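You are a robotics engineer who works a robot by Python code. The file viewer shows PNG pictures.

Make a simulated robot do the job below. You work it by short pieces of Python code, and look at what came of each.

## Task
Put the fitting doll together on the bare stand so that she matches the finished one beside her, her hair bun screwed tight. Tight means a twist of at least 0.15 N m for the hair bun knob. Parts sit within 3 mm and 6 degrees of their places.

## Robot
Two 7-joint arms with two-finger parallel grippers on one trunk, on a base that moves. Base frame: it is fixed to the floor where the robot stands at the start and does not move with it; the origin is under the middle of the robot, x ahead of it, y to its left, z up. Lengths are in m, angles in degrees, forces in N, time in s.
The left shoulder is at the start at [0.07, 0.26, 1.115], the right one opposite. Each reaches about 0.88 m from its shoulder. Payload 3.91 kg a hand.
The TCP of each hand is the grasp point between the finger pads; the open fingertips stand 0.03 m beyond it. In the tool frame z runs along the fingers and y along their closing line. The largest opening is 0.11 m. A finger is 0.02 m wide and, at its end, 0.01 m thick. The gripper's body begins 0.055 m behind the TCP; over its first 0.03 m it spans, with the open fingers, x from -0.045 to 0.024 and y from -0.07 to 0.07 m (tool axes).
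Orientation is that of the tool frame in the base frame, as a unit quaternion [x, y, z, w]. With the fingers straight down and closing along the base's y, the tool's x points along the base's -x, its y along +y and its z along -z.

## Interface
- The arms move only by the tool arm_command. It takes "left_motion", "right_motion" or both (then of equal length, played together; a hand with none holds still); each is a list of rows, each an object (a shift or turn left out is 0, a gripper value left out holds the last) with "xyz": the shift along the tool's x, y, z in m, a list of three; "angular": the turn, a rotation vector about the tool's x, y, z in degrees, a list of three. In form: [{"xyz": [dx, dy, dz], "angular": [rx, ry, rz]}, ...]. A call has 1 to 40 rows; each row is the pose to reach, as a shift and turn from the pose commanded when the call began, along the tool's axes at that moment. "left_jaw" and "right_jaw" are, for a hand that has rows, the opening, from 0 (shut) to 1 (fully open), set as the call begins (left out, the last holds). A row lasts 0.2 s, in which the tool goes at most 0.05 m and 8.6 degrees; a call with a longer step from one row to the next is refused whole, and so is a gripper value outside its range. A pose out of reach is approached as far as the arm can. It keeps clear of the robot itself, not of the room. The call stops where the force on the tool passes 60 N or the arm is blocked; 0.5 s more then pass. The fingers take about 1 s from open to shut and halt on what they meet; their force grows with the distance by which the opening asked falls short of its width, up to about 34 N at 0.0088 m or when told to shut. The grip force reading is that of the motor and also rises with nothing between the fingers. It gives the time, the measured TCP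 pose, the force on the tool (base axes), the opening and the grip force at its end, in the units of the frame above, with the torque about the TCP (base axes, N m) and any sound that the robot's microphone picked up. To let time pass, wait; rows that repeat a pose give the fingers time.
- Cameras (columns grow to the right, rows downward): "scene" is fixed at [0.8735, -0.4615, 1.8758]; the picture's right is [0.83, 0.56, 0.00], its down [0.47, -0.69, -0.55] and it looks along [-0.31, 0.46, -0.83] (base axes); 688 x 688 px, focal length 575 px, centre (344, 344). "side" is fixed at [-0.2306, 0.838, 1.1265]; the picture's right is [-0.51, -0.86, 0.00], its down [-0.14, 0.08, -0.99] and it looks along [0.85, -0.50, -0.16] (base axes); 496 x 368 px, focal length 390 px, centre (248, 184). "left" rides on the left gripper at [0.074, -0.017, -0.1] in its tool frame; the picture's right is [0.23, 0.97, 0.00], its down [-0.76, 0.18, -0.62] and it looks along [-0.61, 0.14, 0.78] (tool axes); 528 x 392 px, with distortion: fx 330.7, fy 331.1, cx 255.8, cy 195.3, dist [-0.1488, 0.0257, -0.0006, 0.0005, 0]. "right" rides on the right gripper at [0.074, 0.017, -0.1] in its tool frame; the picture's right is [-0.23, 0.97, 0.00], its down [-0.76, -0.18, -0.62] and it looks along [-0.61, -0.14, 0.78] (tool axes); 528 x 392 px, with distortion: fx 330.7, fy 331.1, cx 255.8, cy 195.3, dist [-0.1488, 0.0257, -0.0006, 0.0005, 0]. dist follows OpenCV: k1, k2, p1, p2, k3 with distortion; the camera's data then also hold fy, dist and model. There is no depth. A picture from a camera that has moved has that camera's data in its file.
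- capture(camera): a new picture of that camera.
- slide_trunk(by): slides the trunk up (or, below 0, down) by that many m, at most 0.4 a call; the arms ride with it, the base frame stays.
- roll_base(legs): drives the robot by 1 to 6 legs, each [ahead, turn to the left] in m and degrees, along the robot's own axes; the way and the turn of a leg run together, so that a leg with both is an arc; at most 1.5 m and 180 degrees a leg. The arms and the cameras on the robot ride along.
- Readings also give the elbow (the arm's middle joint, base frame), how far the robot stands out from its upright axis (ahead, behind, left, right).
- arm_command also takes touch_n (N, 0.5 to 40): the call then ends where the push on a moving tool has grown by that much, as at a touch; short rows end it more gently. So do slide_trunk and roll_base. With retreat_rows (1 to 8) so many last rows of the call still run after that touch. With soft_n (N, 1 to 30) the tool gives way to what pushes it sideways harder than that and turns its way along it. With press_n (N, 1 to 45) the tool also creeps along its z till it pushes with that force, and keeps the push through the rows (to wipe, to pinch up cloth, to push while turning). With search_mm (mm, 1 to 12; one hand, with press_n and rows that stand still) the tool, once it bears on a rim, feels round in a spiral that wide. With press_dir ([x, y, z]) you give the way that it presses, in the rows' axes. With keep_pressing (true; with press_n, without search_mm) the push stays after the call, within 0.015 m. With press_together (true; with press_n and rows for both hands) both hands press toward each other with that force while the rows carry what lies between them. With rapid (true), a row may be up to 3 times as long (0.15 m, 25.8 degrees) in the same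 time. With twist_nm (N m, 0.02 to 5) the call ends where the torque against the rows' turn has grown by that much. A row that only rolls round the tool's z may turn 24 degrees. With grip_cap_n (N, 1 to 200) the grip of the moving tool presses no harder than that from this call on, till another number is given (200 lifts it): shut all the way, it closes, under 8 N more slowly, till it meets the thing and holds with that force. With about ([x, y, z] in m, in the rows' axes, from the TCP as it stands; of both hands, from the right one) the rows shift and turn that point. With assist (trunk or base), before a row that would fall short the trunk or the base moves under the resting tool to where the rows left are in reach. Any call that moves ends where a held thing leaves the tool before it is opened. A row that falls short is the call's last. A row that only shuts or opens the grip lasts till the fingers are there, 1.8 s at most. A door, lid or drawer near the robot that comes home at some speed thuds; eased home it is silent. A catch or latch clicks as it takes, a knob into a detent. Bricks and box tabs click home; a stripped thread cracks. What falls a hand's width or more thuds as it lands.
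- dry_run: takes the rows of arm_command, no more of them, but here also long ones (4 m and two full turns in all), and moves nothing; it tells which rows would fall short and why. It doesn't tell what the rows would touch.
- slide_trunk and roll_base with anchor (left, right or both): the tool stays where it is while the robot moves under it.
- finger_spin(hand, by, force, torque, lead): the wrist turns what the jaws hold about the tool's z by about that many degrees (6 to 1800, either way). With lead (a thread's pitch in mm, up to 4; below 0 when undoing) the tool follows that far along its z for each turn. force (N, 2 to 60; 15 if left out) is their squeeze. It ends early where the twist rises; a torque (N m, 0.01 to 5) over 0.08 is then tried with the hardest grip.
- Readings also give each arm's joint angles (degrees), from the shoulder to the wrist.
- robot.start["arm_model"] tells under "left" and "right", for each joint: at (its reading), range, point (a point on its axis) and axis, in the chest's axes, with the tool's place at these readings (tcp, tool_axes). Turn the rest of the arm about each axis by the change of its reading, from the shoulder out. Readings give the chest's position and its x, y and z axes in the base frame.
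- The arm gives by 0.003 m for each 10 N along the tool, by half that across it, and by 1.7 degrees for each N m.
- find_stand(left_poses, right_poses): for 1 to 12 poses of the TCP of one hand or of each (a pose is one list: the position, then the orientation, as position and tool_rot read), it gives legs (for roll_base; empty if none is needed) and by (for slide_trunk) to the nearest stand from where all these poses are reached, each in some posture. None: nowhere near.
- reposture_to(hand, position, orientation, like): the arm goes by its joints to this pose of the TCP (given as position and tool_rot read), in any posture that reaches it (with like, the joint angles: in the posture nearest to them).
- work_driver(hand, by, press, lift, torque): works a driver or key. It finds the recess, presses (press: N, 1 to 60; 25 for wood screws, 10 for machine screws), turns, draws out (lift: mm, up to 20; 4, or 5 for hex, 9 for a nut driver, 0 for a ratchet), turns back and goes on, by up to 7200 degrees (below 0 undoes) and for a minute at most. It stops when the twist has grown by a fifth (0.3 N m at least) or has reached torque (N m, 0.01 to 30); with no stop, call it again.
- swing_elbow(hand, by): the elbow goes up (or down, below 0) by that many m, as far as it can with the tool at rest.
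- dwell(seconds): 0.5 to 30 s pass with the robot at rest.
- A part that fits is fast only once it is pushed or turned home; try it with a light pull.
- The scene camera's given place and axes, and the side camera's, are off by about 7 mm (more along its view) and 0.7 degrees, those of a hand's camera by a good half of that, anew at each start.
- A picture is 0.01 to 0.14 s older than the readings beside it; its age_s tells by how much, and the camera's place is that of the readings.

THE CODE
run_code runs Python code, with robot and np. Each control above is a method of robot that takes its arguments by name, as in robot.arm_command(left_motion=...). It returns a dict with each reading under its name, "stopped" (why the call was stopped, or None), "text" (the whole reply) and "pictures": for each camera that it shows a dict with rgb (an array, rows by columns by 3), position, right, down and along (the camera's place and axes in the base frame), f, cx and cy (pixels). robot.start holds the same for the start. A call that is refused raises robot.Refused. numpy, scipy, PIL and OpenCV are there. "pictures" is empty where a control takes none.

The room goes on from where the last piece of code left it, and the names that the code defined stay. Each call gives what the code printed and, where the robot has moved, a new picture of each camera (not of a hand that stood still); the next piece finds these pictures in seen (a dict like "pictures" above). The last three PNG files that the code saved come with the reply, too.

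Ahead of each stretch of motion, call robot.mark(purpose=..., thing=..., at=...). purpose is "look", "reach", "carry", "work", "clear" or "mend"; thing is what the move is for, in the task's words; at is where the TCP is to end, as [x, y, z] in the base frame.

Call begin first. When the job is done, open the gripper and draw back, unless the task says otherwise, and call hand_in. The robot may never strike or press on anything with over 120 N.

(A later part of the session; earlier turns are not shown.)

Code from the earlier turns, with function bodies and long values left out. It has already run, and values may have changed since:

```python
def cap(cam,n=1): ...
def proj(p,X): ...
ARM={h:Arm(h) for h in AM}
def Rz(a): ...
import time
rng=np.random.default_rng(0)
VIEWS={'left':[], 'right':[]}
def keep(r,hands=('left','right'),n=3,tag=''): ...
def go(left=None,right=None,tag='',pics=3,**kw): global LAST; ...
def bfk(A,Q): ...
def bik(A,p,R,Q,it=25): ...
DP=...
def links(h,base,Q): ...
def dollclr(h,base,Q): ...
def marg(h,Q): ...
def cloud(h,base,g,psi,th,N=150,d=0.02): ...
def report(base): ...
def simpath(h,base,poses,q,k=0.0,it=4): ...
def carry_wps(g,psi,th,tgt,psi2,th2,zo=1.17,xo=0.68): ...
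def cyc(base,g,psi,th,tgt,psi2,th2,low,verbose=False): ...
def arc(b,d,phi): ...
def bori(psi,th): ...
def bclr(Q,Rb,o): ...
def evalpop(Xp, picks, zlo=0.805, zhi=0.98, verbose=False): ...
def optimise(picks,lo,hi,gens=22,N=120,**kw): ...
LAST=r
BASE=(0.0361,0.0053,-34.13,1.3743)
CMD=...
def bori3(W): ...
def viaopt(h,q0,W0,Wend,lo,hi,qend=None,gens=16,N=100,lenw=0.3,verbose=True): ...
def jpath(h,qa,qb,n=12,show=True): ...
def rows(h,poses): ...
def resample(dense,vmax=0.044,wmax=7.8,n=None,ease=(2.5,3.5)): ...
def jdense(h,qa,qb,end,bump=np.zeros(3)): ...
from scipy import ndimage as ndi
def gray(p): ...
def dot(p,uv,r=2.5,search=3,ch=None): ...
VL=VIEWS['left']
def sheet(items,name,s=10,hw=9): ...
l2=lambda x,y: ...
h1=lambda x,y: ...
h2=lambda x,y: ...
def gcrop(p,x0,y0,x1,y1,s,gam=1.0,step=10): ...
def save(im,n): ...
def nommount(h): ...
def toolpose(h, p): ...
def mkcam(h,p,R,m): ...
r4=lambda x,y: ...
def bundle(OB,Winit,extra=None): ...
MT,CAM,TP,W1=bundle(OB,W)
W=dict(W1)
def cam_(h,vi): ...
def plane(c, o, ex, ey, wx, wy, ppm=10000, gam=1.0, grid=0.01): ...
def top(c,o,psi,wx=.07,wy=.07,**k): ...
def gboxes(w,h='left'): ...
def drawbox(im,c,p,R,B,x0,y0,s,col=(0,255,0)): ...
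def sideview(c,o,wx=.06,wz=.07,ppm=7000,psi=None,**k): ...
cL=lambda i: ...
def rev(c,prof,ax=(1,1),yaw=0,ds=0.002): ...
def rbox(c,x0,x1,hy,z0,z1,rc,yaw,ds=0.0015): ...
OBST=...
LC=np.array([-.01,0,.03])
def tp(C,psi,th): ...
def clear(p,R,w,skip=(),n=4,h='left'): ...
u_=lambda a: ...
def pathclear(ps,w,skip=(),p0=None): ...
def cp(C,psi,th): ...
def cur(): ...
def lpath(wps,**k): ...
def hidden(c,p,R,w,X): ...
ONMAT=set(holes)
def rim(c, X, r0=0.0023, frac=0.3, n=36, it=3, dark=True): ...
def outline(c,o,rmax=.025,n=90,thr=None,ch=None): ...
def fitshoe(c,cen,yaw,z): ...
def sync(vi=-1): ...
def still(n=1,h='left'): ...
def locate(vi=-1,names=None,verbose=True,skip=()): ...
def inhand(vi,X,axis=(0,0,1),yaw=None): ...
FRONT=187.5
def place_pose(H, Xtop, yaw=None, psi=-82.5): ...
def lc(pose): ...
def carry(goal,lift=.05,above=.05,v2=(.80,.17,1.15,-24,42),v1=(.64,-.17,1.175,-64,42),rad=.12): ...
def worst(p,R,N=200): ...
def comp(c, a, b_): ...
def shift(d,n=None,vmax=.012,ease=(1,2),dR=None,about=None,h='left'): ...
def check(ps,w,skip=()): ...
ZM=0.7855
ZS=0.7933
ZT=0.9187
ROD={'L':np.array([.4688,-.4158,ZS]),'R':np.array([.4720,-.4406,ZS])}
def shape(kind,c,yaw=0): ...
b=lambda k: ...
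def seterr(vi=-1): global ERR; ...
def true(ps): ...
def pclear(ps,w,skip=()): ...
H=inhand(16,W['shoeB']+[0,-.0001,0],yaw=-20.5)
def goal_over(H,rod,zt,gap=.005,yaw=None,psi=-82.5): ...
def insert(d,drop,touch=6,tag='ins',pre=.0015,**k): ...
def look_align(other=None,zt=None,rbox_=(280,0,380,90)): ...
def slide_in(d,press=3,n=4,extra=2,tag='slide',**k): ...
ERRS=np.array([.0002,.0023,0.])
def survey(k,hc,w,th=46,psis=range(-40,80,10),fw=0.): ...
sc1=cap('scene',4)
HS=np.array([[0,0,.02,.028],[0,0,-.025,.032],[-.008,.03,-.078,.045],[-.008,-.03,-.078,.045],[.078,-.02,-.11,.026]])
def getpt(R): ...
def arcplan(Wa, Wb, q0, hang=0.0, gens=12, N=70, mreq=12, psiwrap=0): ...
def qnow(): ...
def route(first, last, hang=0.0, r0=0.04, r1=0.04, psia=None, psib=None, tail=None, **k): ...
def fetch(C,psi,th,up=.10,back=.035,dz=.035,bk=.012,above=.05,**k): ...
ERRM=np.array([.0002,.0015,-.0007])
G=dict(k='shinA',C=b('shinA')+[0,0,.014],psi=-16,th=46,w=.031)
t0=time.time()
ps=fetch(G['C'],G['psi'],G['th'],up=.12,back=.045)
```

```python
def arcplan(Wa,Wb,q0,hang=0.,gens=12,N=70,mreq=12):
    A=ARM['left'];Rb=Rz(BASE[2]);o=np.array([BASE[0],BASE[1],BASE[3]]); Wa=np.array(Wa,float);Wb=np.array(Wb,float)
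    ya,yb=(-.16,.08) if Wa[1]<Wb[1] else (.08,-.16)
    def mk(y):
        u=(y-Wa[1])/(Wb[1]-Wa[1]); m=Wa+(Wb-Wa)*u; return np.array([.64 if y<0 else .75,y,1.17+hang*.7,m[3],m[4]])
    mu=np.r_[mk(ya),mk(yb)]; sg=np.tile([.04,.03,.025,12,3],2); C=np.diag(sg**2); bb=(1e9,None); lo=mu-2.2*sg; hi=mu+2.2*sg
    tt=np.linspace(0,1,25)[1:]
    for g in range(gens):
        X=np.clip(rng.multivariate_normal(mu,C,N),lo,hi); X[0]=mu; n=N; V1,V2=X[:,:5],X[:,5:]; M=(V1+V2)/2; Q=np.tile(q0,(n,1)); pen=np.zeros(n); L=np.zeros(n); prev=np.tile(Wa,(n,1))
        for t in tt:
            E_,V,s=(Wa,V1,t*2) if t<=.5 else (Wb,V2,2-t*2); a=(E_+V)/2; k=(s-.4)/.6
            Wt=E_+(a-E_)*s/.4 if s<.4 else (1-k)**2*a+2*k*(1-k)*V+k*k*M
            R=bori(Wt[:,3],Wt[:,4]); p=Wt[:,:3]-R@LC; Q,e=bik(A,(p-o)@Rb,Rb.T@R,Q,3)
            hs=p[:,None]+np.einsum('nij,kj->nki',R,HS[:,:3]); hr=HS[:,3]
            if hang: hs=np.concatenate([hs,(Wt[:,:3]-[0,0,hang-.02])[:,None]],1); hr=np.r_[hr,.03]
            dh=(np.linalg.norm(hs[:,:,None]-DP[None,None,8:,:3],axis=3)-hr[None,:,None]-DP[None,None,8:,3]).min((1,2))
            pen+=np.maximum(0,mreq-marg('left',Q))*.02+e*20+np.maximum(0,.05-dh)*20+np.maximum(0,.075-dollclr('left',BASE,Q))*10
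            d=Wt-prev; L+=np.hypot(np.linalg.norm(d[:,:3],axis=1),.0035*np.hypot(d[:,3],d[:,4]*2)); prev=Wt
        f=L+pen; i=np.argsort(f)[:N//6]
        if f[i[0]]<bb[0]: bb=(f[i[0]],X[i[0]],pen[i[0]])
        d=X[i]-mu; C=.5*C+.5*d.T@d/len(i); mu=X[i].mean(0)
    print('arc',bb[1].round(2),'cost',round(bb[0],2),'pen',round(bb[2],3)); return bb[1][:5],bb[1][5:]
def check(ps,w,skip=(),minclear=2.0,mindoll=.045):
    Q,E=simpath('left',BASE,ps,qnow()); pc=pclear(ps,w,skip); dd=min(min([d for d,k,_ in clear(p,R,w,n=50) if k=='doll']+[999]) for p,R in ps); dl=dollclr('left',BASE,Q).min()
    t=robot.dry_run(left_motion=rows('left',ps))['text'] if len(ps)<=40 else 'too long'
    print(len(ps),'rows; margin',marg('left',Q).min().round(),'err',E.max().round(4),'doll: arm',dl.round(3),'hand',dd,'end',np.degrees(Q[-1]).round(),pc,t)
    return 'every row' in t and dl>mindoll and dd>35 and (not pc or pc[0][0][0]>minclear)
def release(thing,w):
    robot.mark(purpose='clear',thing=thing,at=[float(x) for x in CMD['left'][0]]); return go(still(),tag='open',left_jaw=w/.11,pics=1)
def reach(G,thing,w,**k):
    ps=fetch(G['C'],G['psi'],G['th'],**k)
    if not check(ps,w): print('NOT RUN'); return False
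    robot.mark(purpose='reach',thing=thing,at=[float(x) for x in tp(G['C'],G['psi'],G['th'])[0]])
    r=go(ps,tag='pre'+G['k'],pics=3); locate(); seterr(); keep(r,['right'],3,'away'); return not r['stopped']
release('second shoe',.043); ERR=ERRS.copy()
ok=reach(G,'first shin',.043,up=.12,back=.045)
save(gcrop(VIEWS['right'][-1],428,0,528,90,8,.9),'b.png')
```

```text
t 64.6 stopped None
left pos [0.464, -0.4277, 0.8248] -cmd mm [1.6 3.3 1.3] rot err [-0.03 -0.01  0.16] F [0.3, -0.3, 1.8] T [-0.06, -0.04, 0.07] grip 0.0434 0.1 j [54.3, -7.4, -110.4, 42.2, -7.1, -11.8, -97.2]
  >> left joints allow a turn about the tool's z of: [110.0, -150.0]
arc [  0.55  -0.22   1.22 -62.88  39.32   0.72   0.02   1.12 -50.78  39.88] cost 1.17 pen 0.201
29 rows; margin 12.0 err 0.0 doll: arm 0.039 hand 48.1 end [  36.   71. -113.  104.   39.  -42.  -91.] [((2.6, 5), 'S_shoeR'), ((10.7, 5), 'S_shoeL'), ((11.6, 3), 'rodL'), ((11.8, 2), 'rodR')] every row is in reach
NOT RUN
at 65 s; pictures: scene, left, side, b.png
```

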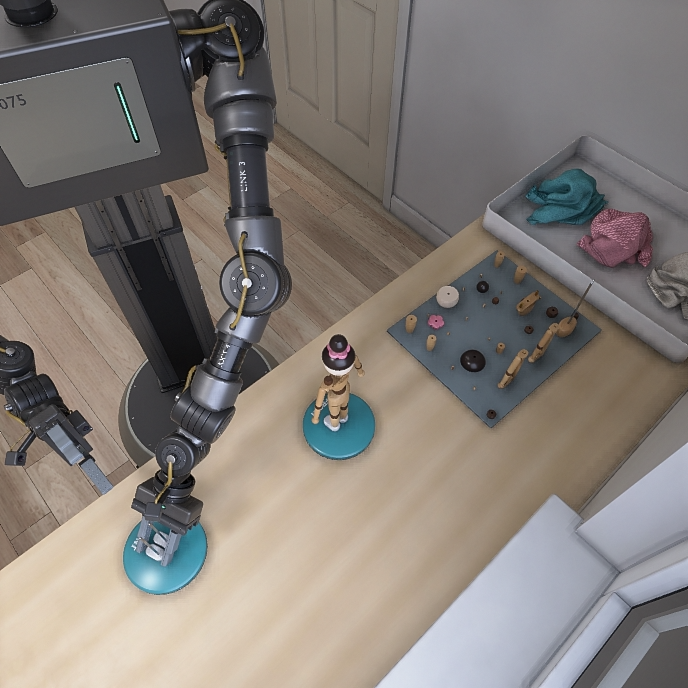

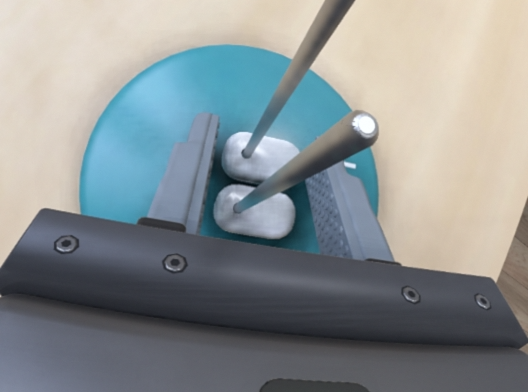

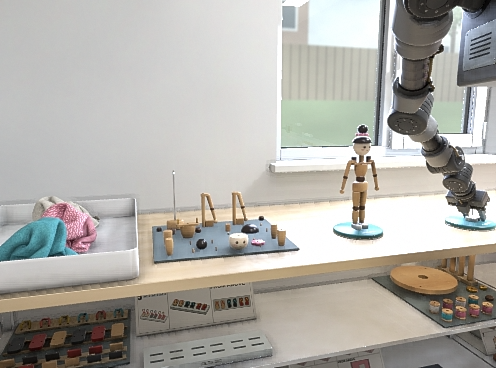

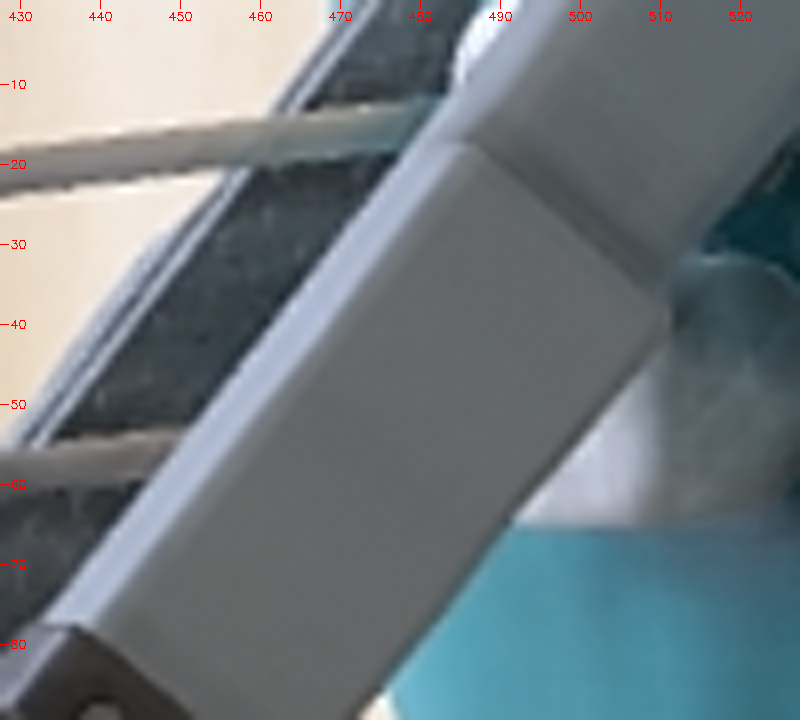

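```python
def fetch(C,psi,th,up=.10,back=.01,dz=.035,bk=.012,above=.05,r0=.045,**k):
    c0=cur(); bkd=-u_(getpt(c0[1])[0]); pre=np.array(C)+[0,0,dz]-u_(psi)*bk-ERRM
    return route([(c0[0]+bkd*back+[0,0,up],c0[1])],[cp(pre+[0,0,above]-u_(psi)*bk*above/dz*.7,psi,th),cp(pre,psi,th)],r0=r0,r1=above*.8,**k)
ok=reach(G,'first shin',.043,up=.17,back=.01)
save(gcrop(VIEWS['right'][-1],428,0,528,90,8,.9),'b.png')
```

```text
arc [  0.65  -0.16   1.13 -60.63  40.75   0.71   0.02   1.12 -42.56  45.76] cost 0.89 pen 0.0
28 rows; margin 16.0 err 0.0 doll: arm 0.053 hand 49.7 end [  37.   71. -116.  103.   40.  -43.  -90.] [((2.6, 5), 'S_shoeR'), ((9.7, 0), 'rodL'), ((11.8, 2), 'rodR'), ((13.1, 5), 'S_shoeL')] every row is in reach
t 70.6 stopped None
left pos [0.638, 0.233, 0.8629] -cmd mm [ 1.1  2.3 -0.3] rot err [-0.13 -0.01 -0.17] F [0.3, 0.2, -0.6] T [0.0, 0.02, -0.03] grip 0.0434 0.1 j [36.9, 71.3, -114.9, 103.1, 39.5, -41.8, -89.8]
  >> left joints allow a turn about the tool's z of: [90.0, -270.0]
view 22 shift [-0.4  0.5 -0.1] [ 0.01 -0.   -0.02] true-cmd [1.  3.1 0.1] [-0.04  0.06 -0.15] {'flower': [-0.1, -0.1], 'shinA': [0.0, 0.1]}
at 71 s; pictures: scene, left, side, b.png
```

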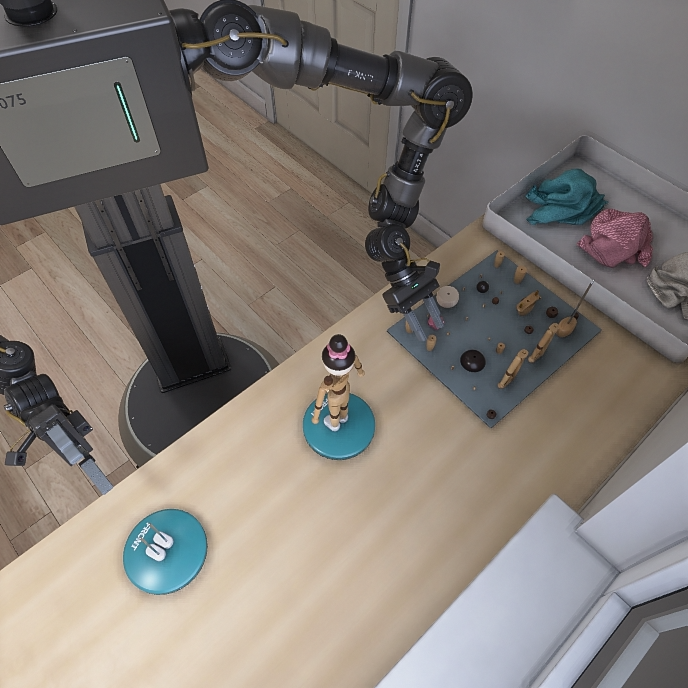

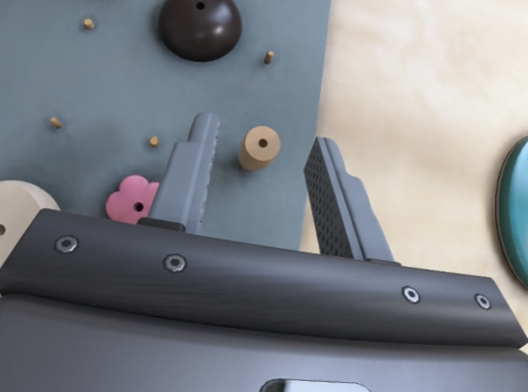

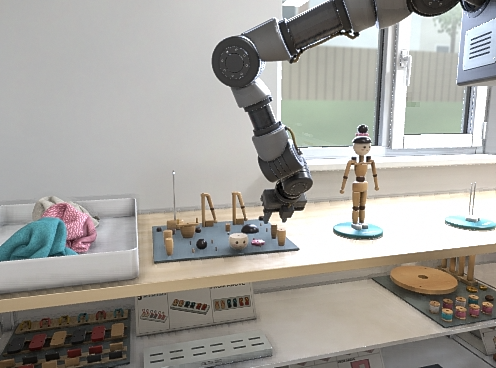

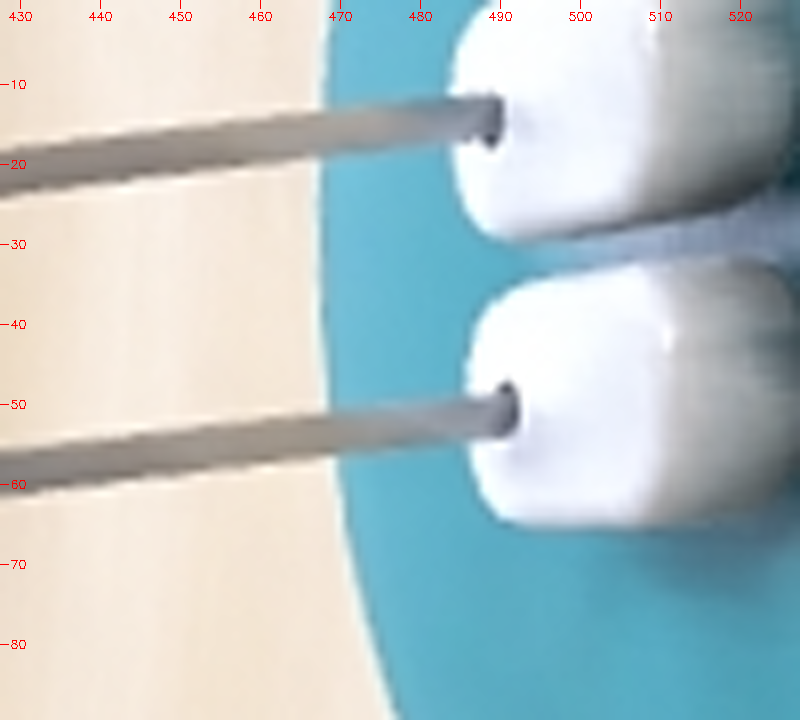

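```python
def grasp(G,force=20,touch=None,mix=.6,r0=.0023):
    global H
    k=G['k']; e=mix*ERR+(1-mix)*ERRM; C=np.array(G['C']); c0=cur()
    ps=lpath([cp(C-e+(c0[0]-C+e)*[.25,.25,.4],G['psi'],G['th']),cp(C-e,G['psi'],G['th'])],rad=.012,vmax=.012,ease=(1.5,3))
    w0=LAST['left_grip_width']; pc=pclear(ps[-2:],G['w']) if False else pathclear(true(ps),G['w'],p0=(CMD['left'][0]+ERR,CMD['left'][1])); print(len(ps),pc)
    if pc[0][0][0]<G.get('minclear',1.5): print('NOT RUN'); return False
    kw={'left_jaw':G['w']/.11} if abs(G['w']-w0)>.0032 else {}
    if touch: kw['touch_n']=touch
    r=go(ps,tag='at'+k,pics=2,**kw); locate()
    if r['stopped']: return False
    r=go(still(),tag='grip'+k,left_jaw=0,grip_cap_n=force,pics=4); ONMAT.discard(k); locate(); seterr(); vi=len(VL)-1
    c=cam_('left',vi); X,r_,e_=rim(c,W[k],r0=r0); print('bore moved',((X-W[k])*1000).round(2),'r',round(r_*1000,2),e_.round(2))
    if e_>.15 or np.linalg.norm(X-W[k])>.003: X=W[k].copy(); print('bore not found')
    H=inhand(vi,X,yaw=G.get('yaw')); H['len']=W[k][2]-ZM; H['k']=k; H['w']=r['left_grip_width']; OBST.pop(k,None)
    save(np.hstack([top(cam_('left',vi-1),W[k],G['psi'],G.get('fov',.05),G.get('fov',.05),ppm=int(550/G.get('fov',.05))),top(c,X,G['psi'],G.get('fov',.05),G.get('fov',.05),ppm=int(550/G.get('fov',.05)))]),'c.png'); return True
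def bring(rod,zt,zseat,thing,gap=.008,yaw=None,psi=-82.5,lift=.06,above=.06,run=True,**k):
    goal=goal_over(H,rod,zt,gap,yaw,psi); seat=place_pose(H,[rod[0],rod[1],zseat+H['len']],yaw,psi); print('seat',clear(*seat,H['w']+.006))
    c0=cur(); g=lc(goal); hang=max(0,c0[0][2]-ZM)
    ps=route([(c0[0]+[0,0,lift],c0[1])],[(g[0]+[0,0,above],g[1]),g],hang=hang,r0=lift*.5,r1=above*.55,**k)
    if not check(ps,H['w']) or not run: print('NOT RUN'); return False
    robot.mark(purpose='carry',thing=thing,at=[float(x) for x in seat[0]])
    r=go(ps,tag='over',pics=4); keep(r,['right'],3,'over'); return not r['stopped']
ok=grasp(G)
```

```text
6 [((4.9, 5), 'shinA'), ((15.6, 1), 'thighA'), ((31.8, 2), 'flower'), ((33.0, 2), 'p2')]
t 72.2 stopped None
left pos [0.6501, 0.2271, 0.8276] -cmd mm [ 2.1  0.6 -0.2] rot err [-0.03 -0.03 -0.13] F [-0.7, 0.1, 0.4] T [-0.05, 0.02, 0.03] grip 0.0313 0.0 j [37.2, 66.4, -116.7, 95.0, 37.9, -40.2, -84.7]
  >> left joints allow a turn about the tool's z of: [90.0, -270.0]
view 23 shift [-1.2  1.1 -0.3] [0. 0. 0.] true-cmd [ 1.4  2.5 -0.3] [ 0.01  0.06 -0.1 ] {'shinA': [-0.0, 0.0]}
t 73.1 stopped None
left pos [0.6502, 0.2271, 0.8281] -cmd mm [2.2 0.6 0.3] rot err [-0.03 -0.03 -0.13] F [0.6, 0.5, -0.4] T [0.03, -0.02, 0.01] grip 0.0191 17.2 j [37.2, 66.5, -116.6, 95.1, 37.8, -40.2, -84.8]
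  >> left joints allow a turn about the tool's z of: [90.0, -270.0]
view 24 shift [0. 0. 0.] [0. 0. 0.] true-cmd [2.7 1.4 0.6] [ 0.01  0.08 -0.1 ] {}
bore moved [ 1.16 -1.52  0.  ] r 2.28 0.02
at 73 s; pictures: scene, left, side, c.png
```

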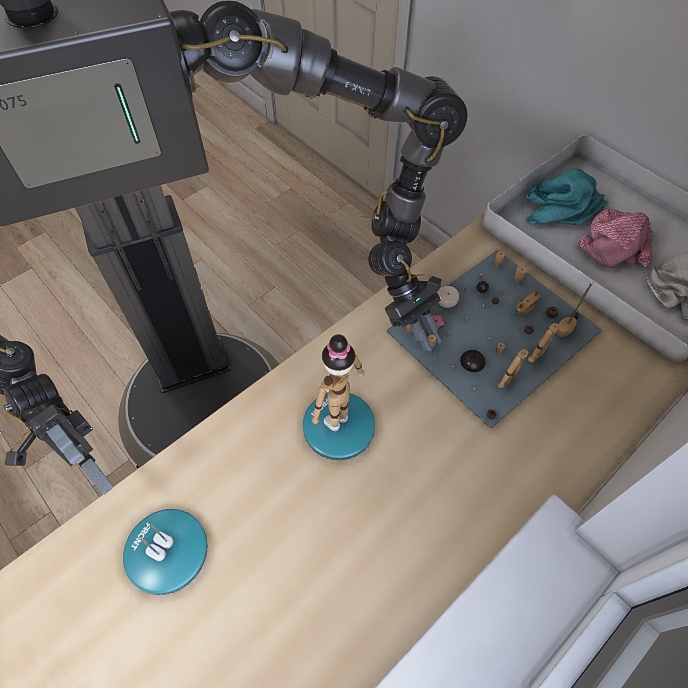

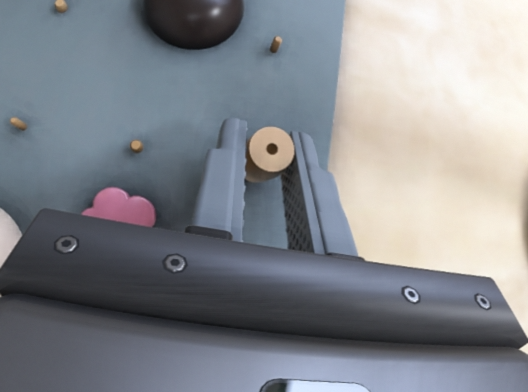

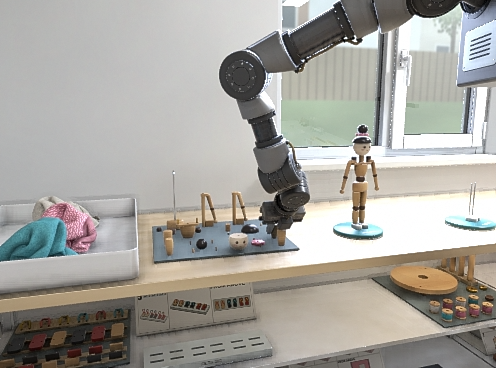

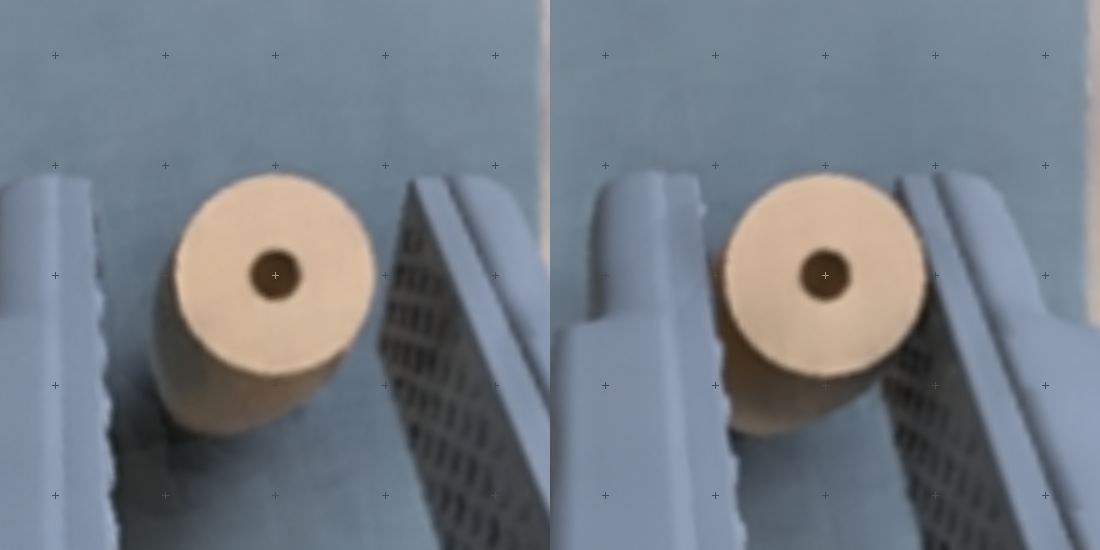

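```python
def rview(rod,z,wx=.06,wz=.09,ppm=9000,vi=-1):
    c=dict(CAM['right',5]); c['rgbf']=VIEWS['right'][vi]['rgbf']; return plane(c,[rod[0],rod[1],z],u_(97.5),[0,0,1],wx,wz,ppm=ppm,grid=.005)
def look_align(rod,zt,other=None):
    c=cam_('left',len(VL)-1); p,R=toolpose('left',VL[-1]); Xh=p+R@H['top']; ax=R@H['axis']; Xb=Xh-ax*H['len']; Xc=CMD['left'][0]+CMD['left'][1]@(H['top']-H['axis']*H['len'])
    print('by readings: bottom-rod',((Xb-[rod[0],rod[1],zt])*1000).round(1),'cmd-rod',((Xc-[rod[0],rod[1],zt])*1000).round(1),'axis',ax)
    ims=[top(c,Xh,-82.5,.012,.012,ppm=35000,grid=.002)]
    if other is not None: ims=[top(c,[other[0],other[1],zt],-82.5,.012,.012,ppm=35000,grid=.002)]+ims
    save(np.hstack(ims),'a.png'); save(rview(rod,zt+.015,.07,.07,12000),'b.png')
ZL={'shin':ZS+.0143}
if bring(ROD['R'],ZT,ZL['shin'],'first shin'): look_align(ROD['R'],ZT,ROD['L'])
```

```text
seat [(9.9, 'rodL', 0), (10.0, 'rodR', 5), (14.6, 'S_shoeR', 5), (21.0, 'S_shoeL', 5)]
arc [  0.71   0.01   1.12 -42.77  43.41   0.67  -0.15   1.13 -57.33  42.78] cost 0.89 pen 0.0
26 rows; margin 18.0 err 0.0 doll: arm 0.071 hand 53.3 end [  69.    3. -102.   73.  -23.  -26.  -87.] [((23.3, 1), 'thighA'), ((23.9, 5), 'rodR'), ((34.8, 5), 'rodL'), ((44.1, 2), 'flower')] every row is in reach
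t 78.7 stopped None
left pos [0.4714, -0.4285, 0.9695] -cmd mm [ 0.8  0.5 -0. ] rot err [ 0.16  0.01 -0.21] F [-0.3, 0.6, 0.0] T [0.02, -0.04, -0.02] grip 0.0189 20.1 j [68.8, 3.0, -101.8, 73.0, -23.0, -26.3, -87.7]
  >> left joints allow a turn about the tool's z of: [120.0, -190.0]
by readings: bottom-rod [ 0.3 -1.7  8.7] cmd-rod [-0.2 -2.3  8. ] axis [ 0.0011 -0.0029  1.    ]
at 79 s; pictures: scene, left, side, a.png, b.png
```

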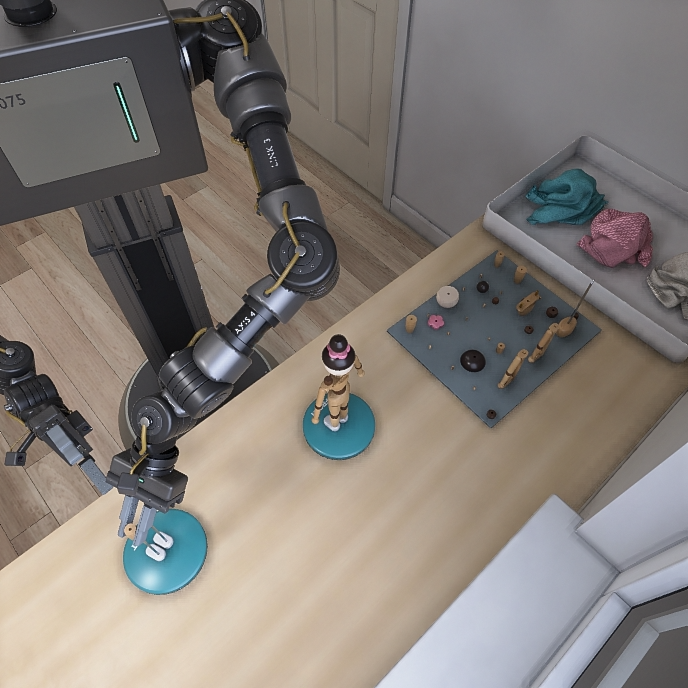

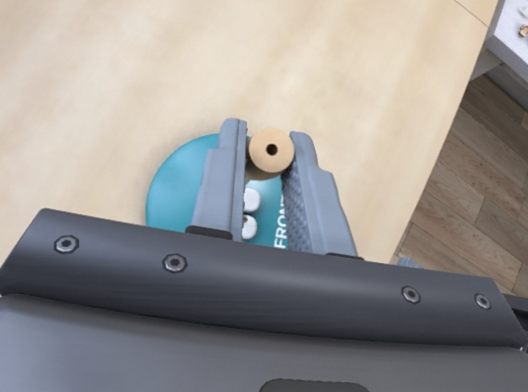

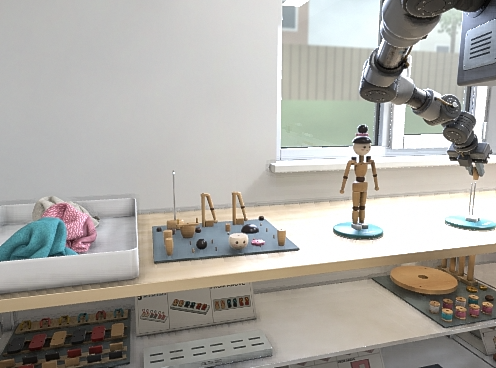

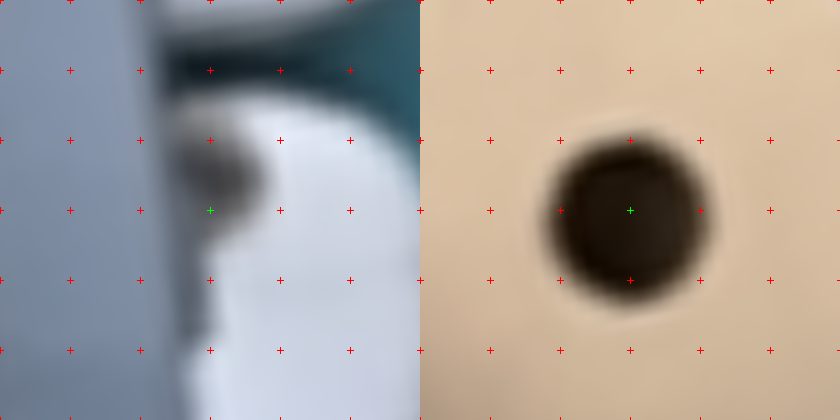

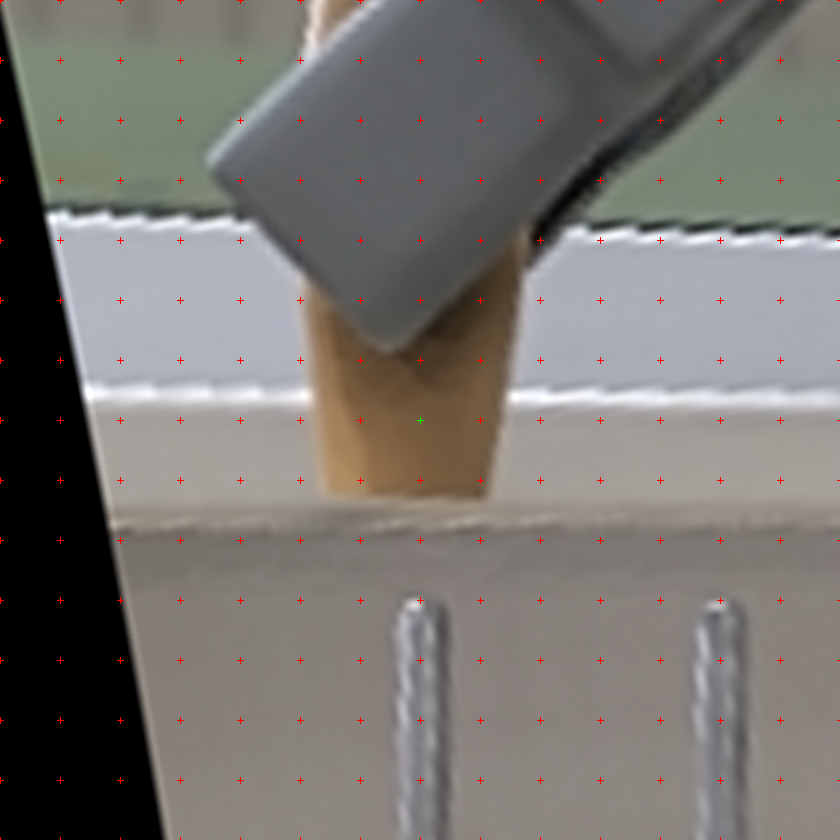

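```python
def redges(rod,zs,half,vi=-1,win=.003,y0=0.,ch='lum'):
    # left and right edges (along the doll's side axis) at the heights zs, from the right camera
    c=CAM['right',5]; im=VIEWS['right'][vi]['rgbf']; out=[]
    for z,hf in zip(zs,np.broadcast_to(half,len(zs))):
        e=[]
        for s in (-1,1):
            t=y0+s*hf+np.linspace(-win,win,121); X=np.array([rod[0],rod[1],z])+t[:,None]*u_(97.5); I=0
            for dz in (-.0004,0,.0004):
                uv=proj(c,X+[0,0,dz]); I=I+np.array([ndi.map_coordinates(im[...,j],[uv[:,1],uv[:,0]],order=3,mode='nearest') for j in range(3)])/3
            g=np.linalg.norm(ndi.gaussian_filter1d(I,3,axis=1,order=1),axis=0); j=g.argmax(); sel=(np.abs(np.arange(121)-j)<12)&(g>.5*g[j]); e.append((t[sel]*g[sel]).sum()/g[sel].sum())
        out.append([z,(e[0]+e[1])/2*1000,(e[1]-e[0])*1000])
    return np.array(out)
print(redges(ROD['R'],ZT+np.arange(.0105,.025,.002),np.linspace(.007,.009,8),y0=-.001).round(4))
print(redges(ROD['R'],ZT-np.array([.004,.01,.02,.03,.05,.07,.09]),.002,win=.0015).round(4))
print(redges(ROD['L'],ZT-np.array([.004,.01,.02,.03,.05,.07,.09]),.002,win=.0015).round(4))
save(np.hstack([gcrop(VL[i],235,110,310,195,6,.8) for i in (23,24,25)]),'a.png')
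```

```text
[[ 0.9292 -0.9981 13.6825]
 [ 0.9312 -0.8179 14.0566]
 [ 0.9332 -0.7428 14.7687]
 [ 0.9352 -0.8937 16.0145]
 [ 0.9372 -0.775  16.4301]
 [ 0.9392 -0.7221 16.6979]
 [ 0.9412 -0.6931 17.274 ]
 [ 0.9432 -0.73   17.8075]]
[[ 0.9147  0.2486  2.0018]
 [ 0.9087 -0.227   3.0488]
 [ 0.8987  0.2236  2.1524]
 [ 0.8887  0.7996  3.3054]
 [ 0.8687  0.4767  3.9513]
 [ 0.8487  0.5379  3.9285]
 [ 0.8287  0.4254  3.8488]]
[[ 0.9147  0.089   2.0194]
 [ 0.9087 -0.0004  4.3559]
 [ 0.8987  0.5881  3.4738]
 [ 0.8887  0.6009  3.3493]
 [ 0.8687  0.2509  3.8968]
 [ 0.8487  0.2994  3.8991]
 [ 0.8287  0.4127  3.7763]]
at 79 s; pictures: a.png
```

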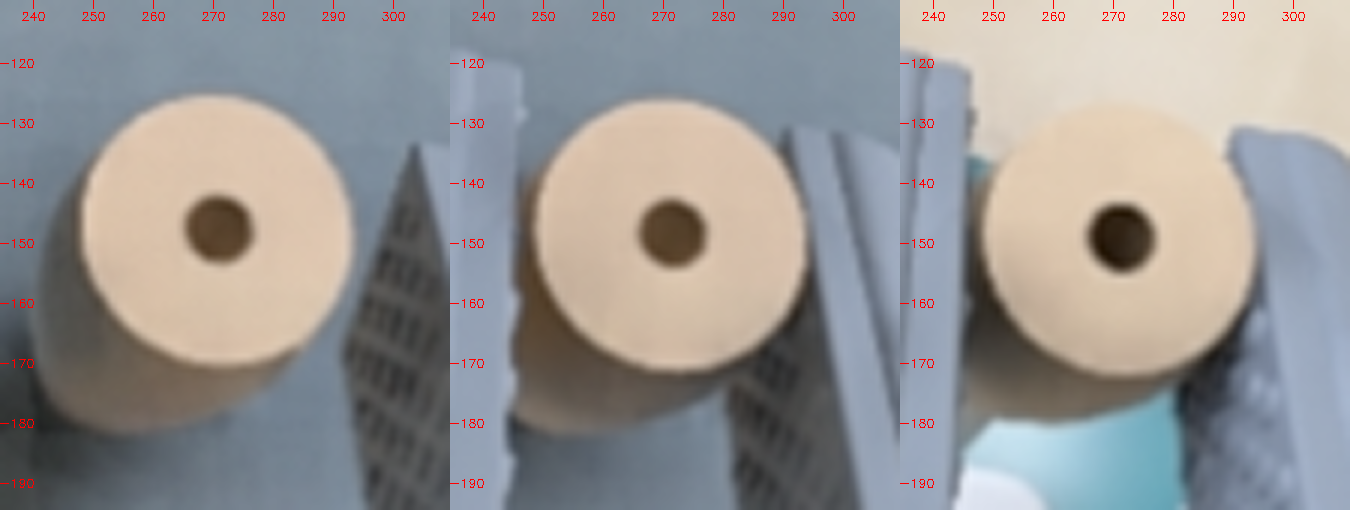

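```python
def insert(d,drop,touch=6,tag='ins',pre=.004,**k):
    d=np.array([d[0],d[1],0]); p,R=CMD['left']; ps=[]
    n=2
    for i in range(1,n+1): ps.append((p+d*i/n-[0,0,pre*i/n],R))
    z=pre
    for s in [.0025,.003,.004]+[.005]*40:
        if drop-z<.007: s=min(s,.003)
        z=min(drop,z+s); ps.append((p+d-[0,0,z],R))
        if z>=drop: break
    r=go(ps,tag=tag,touch_n=touch,pics=3,**k); keep(r,['right'],2,tag)
    pt,Rt=toolpose('left',VL[-1]); X=pt+Rt@H['top']; print('top',X,'bottom z',(X[2]-H['len']).round(4),'axis',Rt@H['axis'])
    if H['fwd'] is not None: f=Rt@H['fwd']; print('yaw',np.degrees(np.arctan2(f[1],f[0]))%360)
    if r['stopped']: CMD['left']=(np.array([p[0]+d[0],p[1]+d[1],pt[2]]),R)
    global ZB; ZB=X[2]-H['len']; return r
r=insert([0,.0008],ZT+.0085-ZL['shin']+.003); save(rview(ROD['R'],ZB+.015,.07,.07,12000),'b.png')
```

```text
t 84.7 stopped None
left pos [0.4709, -0.4263, 0.8488] -cmd mm [0.3 1.9 1.9] rot err [ 0.16  0.01 -0.21] F [-0.8, -2.4, 2.5] T [-0.01, 0.03, 0.02] grip 0.0189 19.8 j [57.0, -4.2, -108.4, 49.2, -9.4, -14.6, -97.2]
  >> left joints allow a turn about the tool's z of: [110.0, -170.0]
top [ 0.4719 -0.4406  0.8476] bottom z 0.8053 axis [ 0.0012 -0.0002  1.    ]
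at 85 s; pictures: scene, left, side, b.png
```

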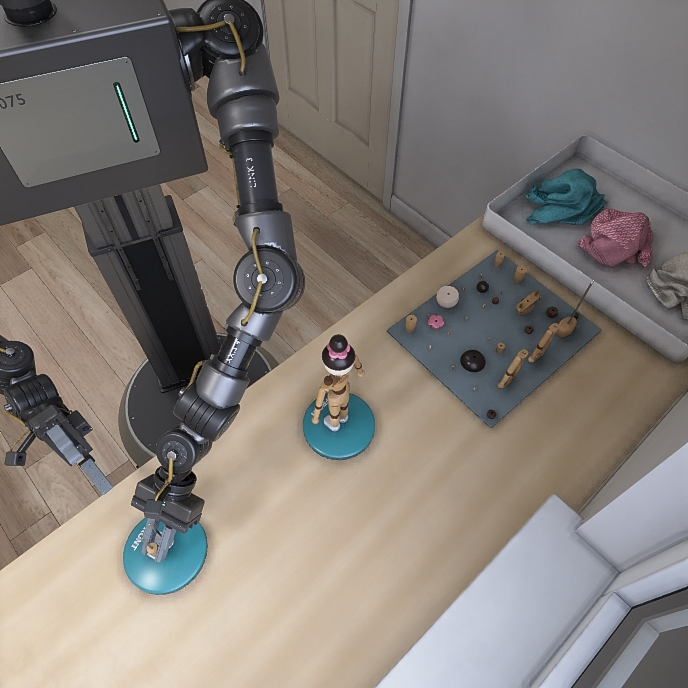

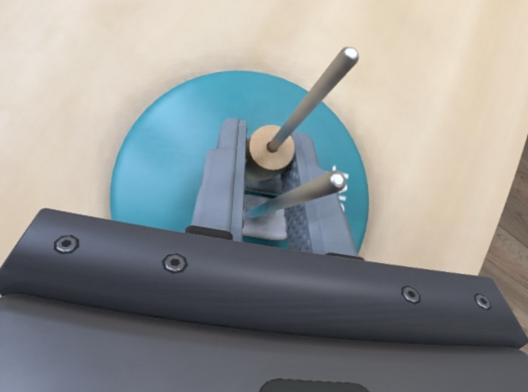

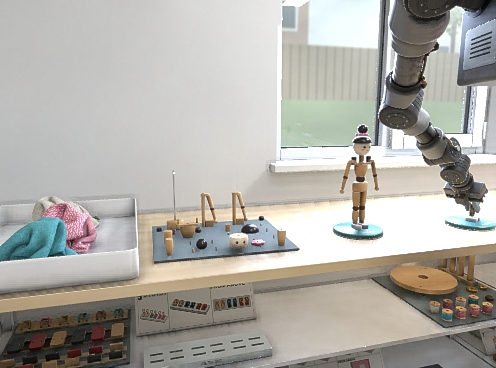

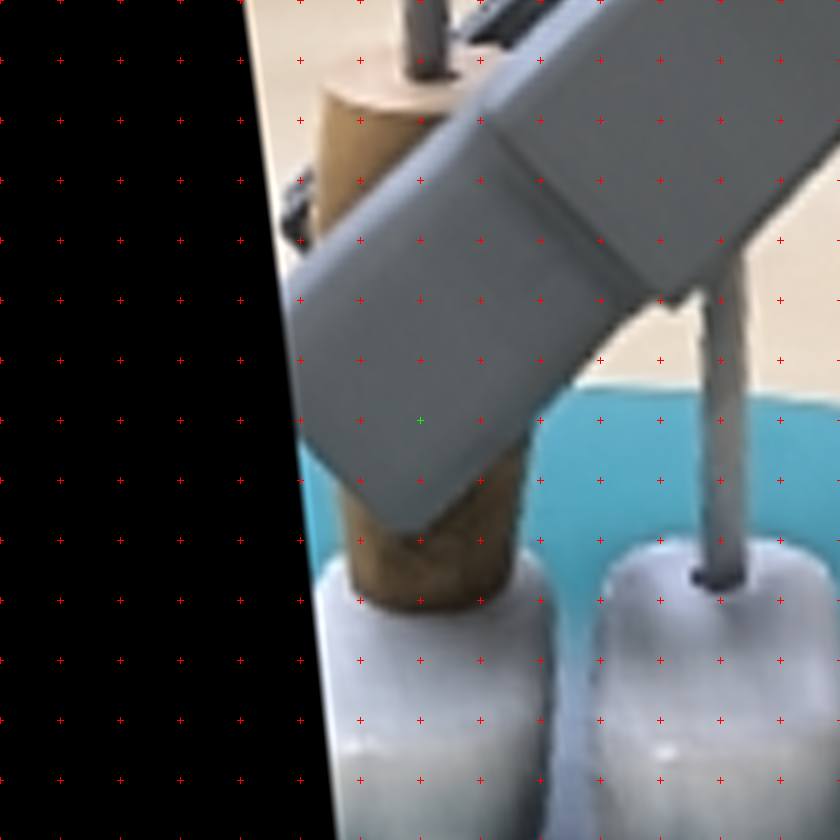

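```python
ERRS=np.array([.0002,.0020,.0003]); ERRM=np.array([.0006,.0020,-.0004]); ZL={'shin':.8071,'knee':.8071+.0422,'thigh':.8071+.0422+.0143}
OBST['S_shinR']=shape('shin',[*ROD['R'][:2],ZL['shin']])
release('first shin',.031); ERR=ERRS.copy()
G=dict(k='shinB',C=b('shinB')+[0,0,.014],psi=12,th=46,w=.031)
if reach(G,'second shin',.031,up=.14): ok=grasp(G)
```

```text
t 85.7 stopped None
left pos [0.4707, -0.4263, 0.8491] -cmd mm [0.1 1.9 2.2] rot err [ 0.13  0.04 -0.13] F [-0.4, 0.5, -1.0] T [-0.01, -0.01, 0.01] grip 0.0309 0.0 j [56.9, -4.1, -108.4, 49.2, -9.3, -14.7, -97.2]
  >> left joints allow a turn about the tool's z of: [110.0, -170.0]
arc [  0.65  -0.16   1.14 -49.27  44.03   0.71   0.03   1.12 -36.76  44.14] cost 1.15 pen 0.0
33 rows; margin 10.0 err 0.0 doll: arm 0.05 hand 53.5 end [  39.   79. -137.   77.   36.  -32.  -43.] [((5.1, 5), 'S_shinR'), ((11.2, 0), 'rodL'), ((12.0, 5), 'rodR'), ((13.4, 5), 'shinB')] every row is in reach
t 92.8 stopped None
left pos [0.6583, 0.5253, 0.8626] -cmd mm [ 1.   1.5 -0.3] rot err [ 0.09 -0.16 -0.12] F [0.6, -0.2, 0.7] T [-0.01, 0.01, 0.01] grip 0.0309 0.0 j [33.8, 80.8, -128.8, 77.7, 35.7, -30.8, -45.5]
  >> left joints allow a turn about the tool's z of: [130.0, -220.0]
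view 28 shift [-0.4  0.1 -0.1] [ 0.05  0.04 -0.1 ] true-cmd [ 0.4  3.  -0.8] [ 0.18 -0.11 -0.27] {'chest': [0.2, -0.2], 'thighB': [0.6, 0.0], 'shinB': [-0.3, -0.1], 'kneeA': [-1.0, 4.4]}
6 [((5.3, 5), 'shinB'), ((31.6, 6), 'p6'), ((32.8, 5), 'thighB'), ((45.9, 2), 'tray')]
t 94.3 stopped None
left pos [0.6694, 0.5279, 0.8271] -cmd mm [ 0.3  2.2 -1. ] rot err [-0.02 -0.17 -0.17] F [-0.8, -0.2, -0.3] T [-0.01, 0.0, -0.03] grip 0.0309 0.1 j [26.2, 74.8, -122.5, 68.0, 33.8, -28.9, -40.6]
  >> left joints allow a turn about the tool's z of: [140.0, -230.0]
view 29 shift [-1.1  0.   0.2] [ 0.01 -0.01 -0.03] true-cmd [-0.6  2.9 -0.7] [ 0.01 -0.06 -0.29] {'chest': [-0.1, -0.0], 'thighB': [0.8, 0.0], 'shinB': [-0.3, -0.0]}
t 95.4 stopped None
left pos [0.6697, 0.5278, 0.8275] -cmd mm [ 0.6  2.1 -0.6] rot err [-0.02 -0.17 -0.17] F [-0.1, -1.0, 0.9] T [-0.02, 0.02, -0.02] grip 0.0186 19.2 j [26.2, 74.8, -122.5, 68.0, 33.7, -28.9, -40.6]
  >> left joints allow a turn about the tool's z of: [140.0, -230.0]
view 30 shift [-0.4 -0.5 -0.4] [0. 0. 0.] true-cmd [ 0.4  2.3 -0.9] [-0.   -0.06 -0.24] {'chest': [-0.0, -0.0], 'thighB': [0.0, 0.1]}
bore moved [ 0.91 -0.67  0.  ] r 2.3 0.03
at 95 s; pictures: scene, left, side, c.png
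```

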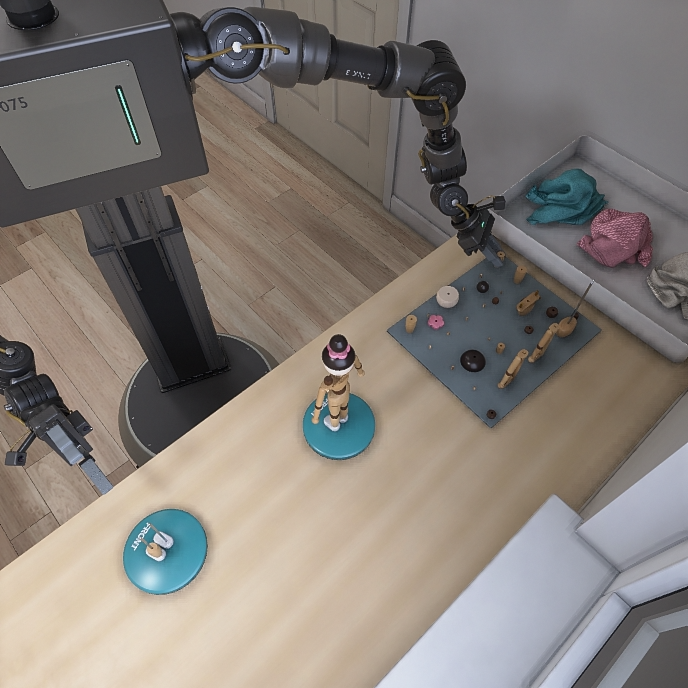

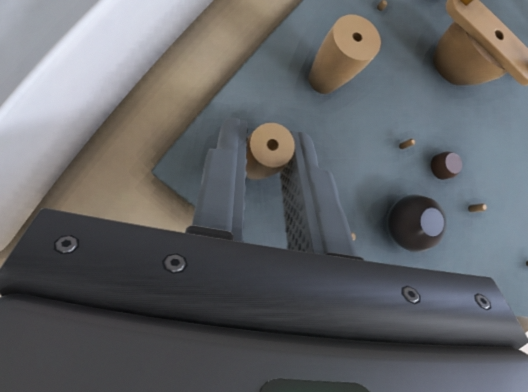

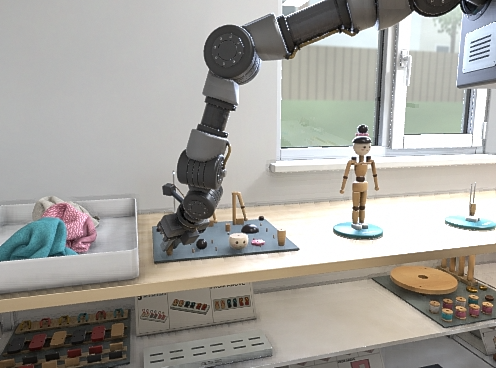

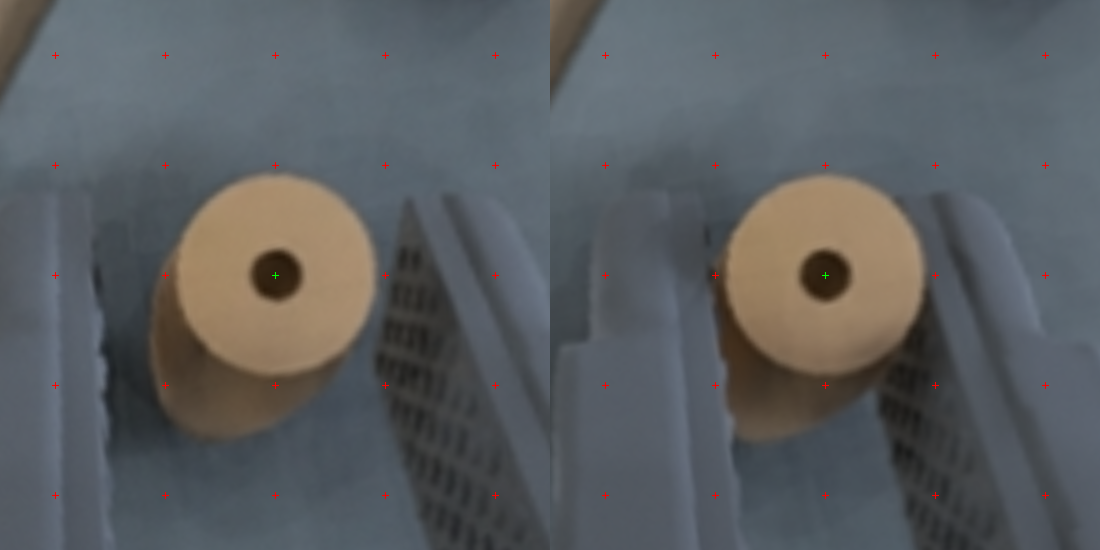

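```python
if bring(ROD['L'],ZT,ZL['shin'],'second shin'):
    look_align(ROD['L'],ZT,ROD['R']); print(redges(ROD['L'],ZT+np.arange(.0105,.025,.002),np.linspace(.007,.009,8)).round(4))
    save(np.hstack([gcrop(VL[i],235,100,310,195,6,.8) for i in (-2,-1)]),'c.png')
```

```text
seat [(7.1, 'S_shinR', 5), (9.9, 'rodL', 5), (13.1, 'S_shoeL', 5), (15.0, 'rodR', 5)]
arc [  0.72   0.01   1.13 -40.31  52.63   0.64  -0.16   1.14 -54.91  48.63] cost 1.15 pen 0.0
31 rows; margin 17.0 err 0.0 doll: arm 0.046 hand 51.5 end [ 64.   8. -95.  80. -25. -31. -93.] [((21.6, 5), 'rodL'), ((32.7, 5), 'rodR'), ((33.0, 5), 'thighB'), ((43.3, 6), 'p6')] every row is in reach
t 102.1 stopped None
left pos [0.4671, -0.4009, 0.9702] -cmd mm [0.1 1.5 2. ] rot err [-0.28  0.12  0.09] F [0.0, -0.4, -0.3] T [0.01, 0.01, -0.02] grip 0.0182 20.0 j [62.7, 8.4, -92.2, 80.4, -26.1, -32.5, -95.2]
  >> left joints allow a turn about the tool's z of: [120.0, -180.0]
by readings: bottom-rod [-0.  -0.4  9.2] cmd-rod [-0.2 -2.   7.7] axis [0.0037 0.002  1.    ]
[[ 0.9292  1.0236 14.1408]
 [ 0.9312  1.1015 14.5641]
 [ 0.9332  1.178  15.0959]
 [ 0.9352  0.9062 16.1283]
 [ 0.9372  0.9668 16.5861]
 [ 0.9392  0.8822 16.9928]
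 [ 0.9412  0.9445 17.418 ]
 [ 0.9432  0.9682 17.7339]]
at 102 s; pictures: scene, left, side, a.png, b.png, c.png
```

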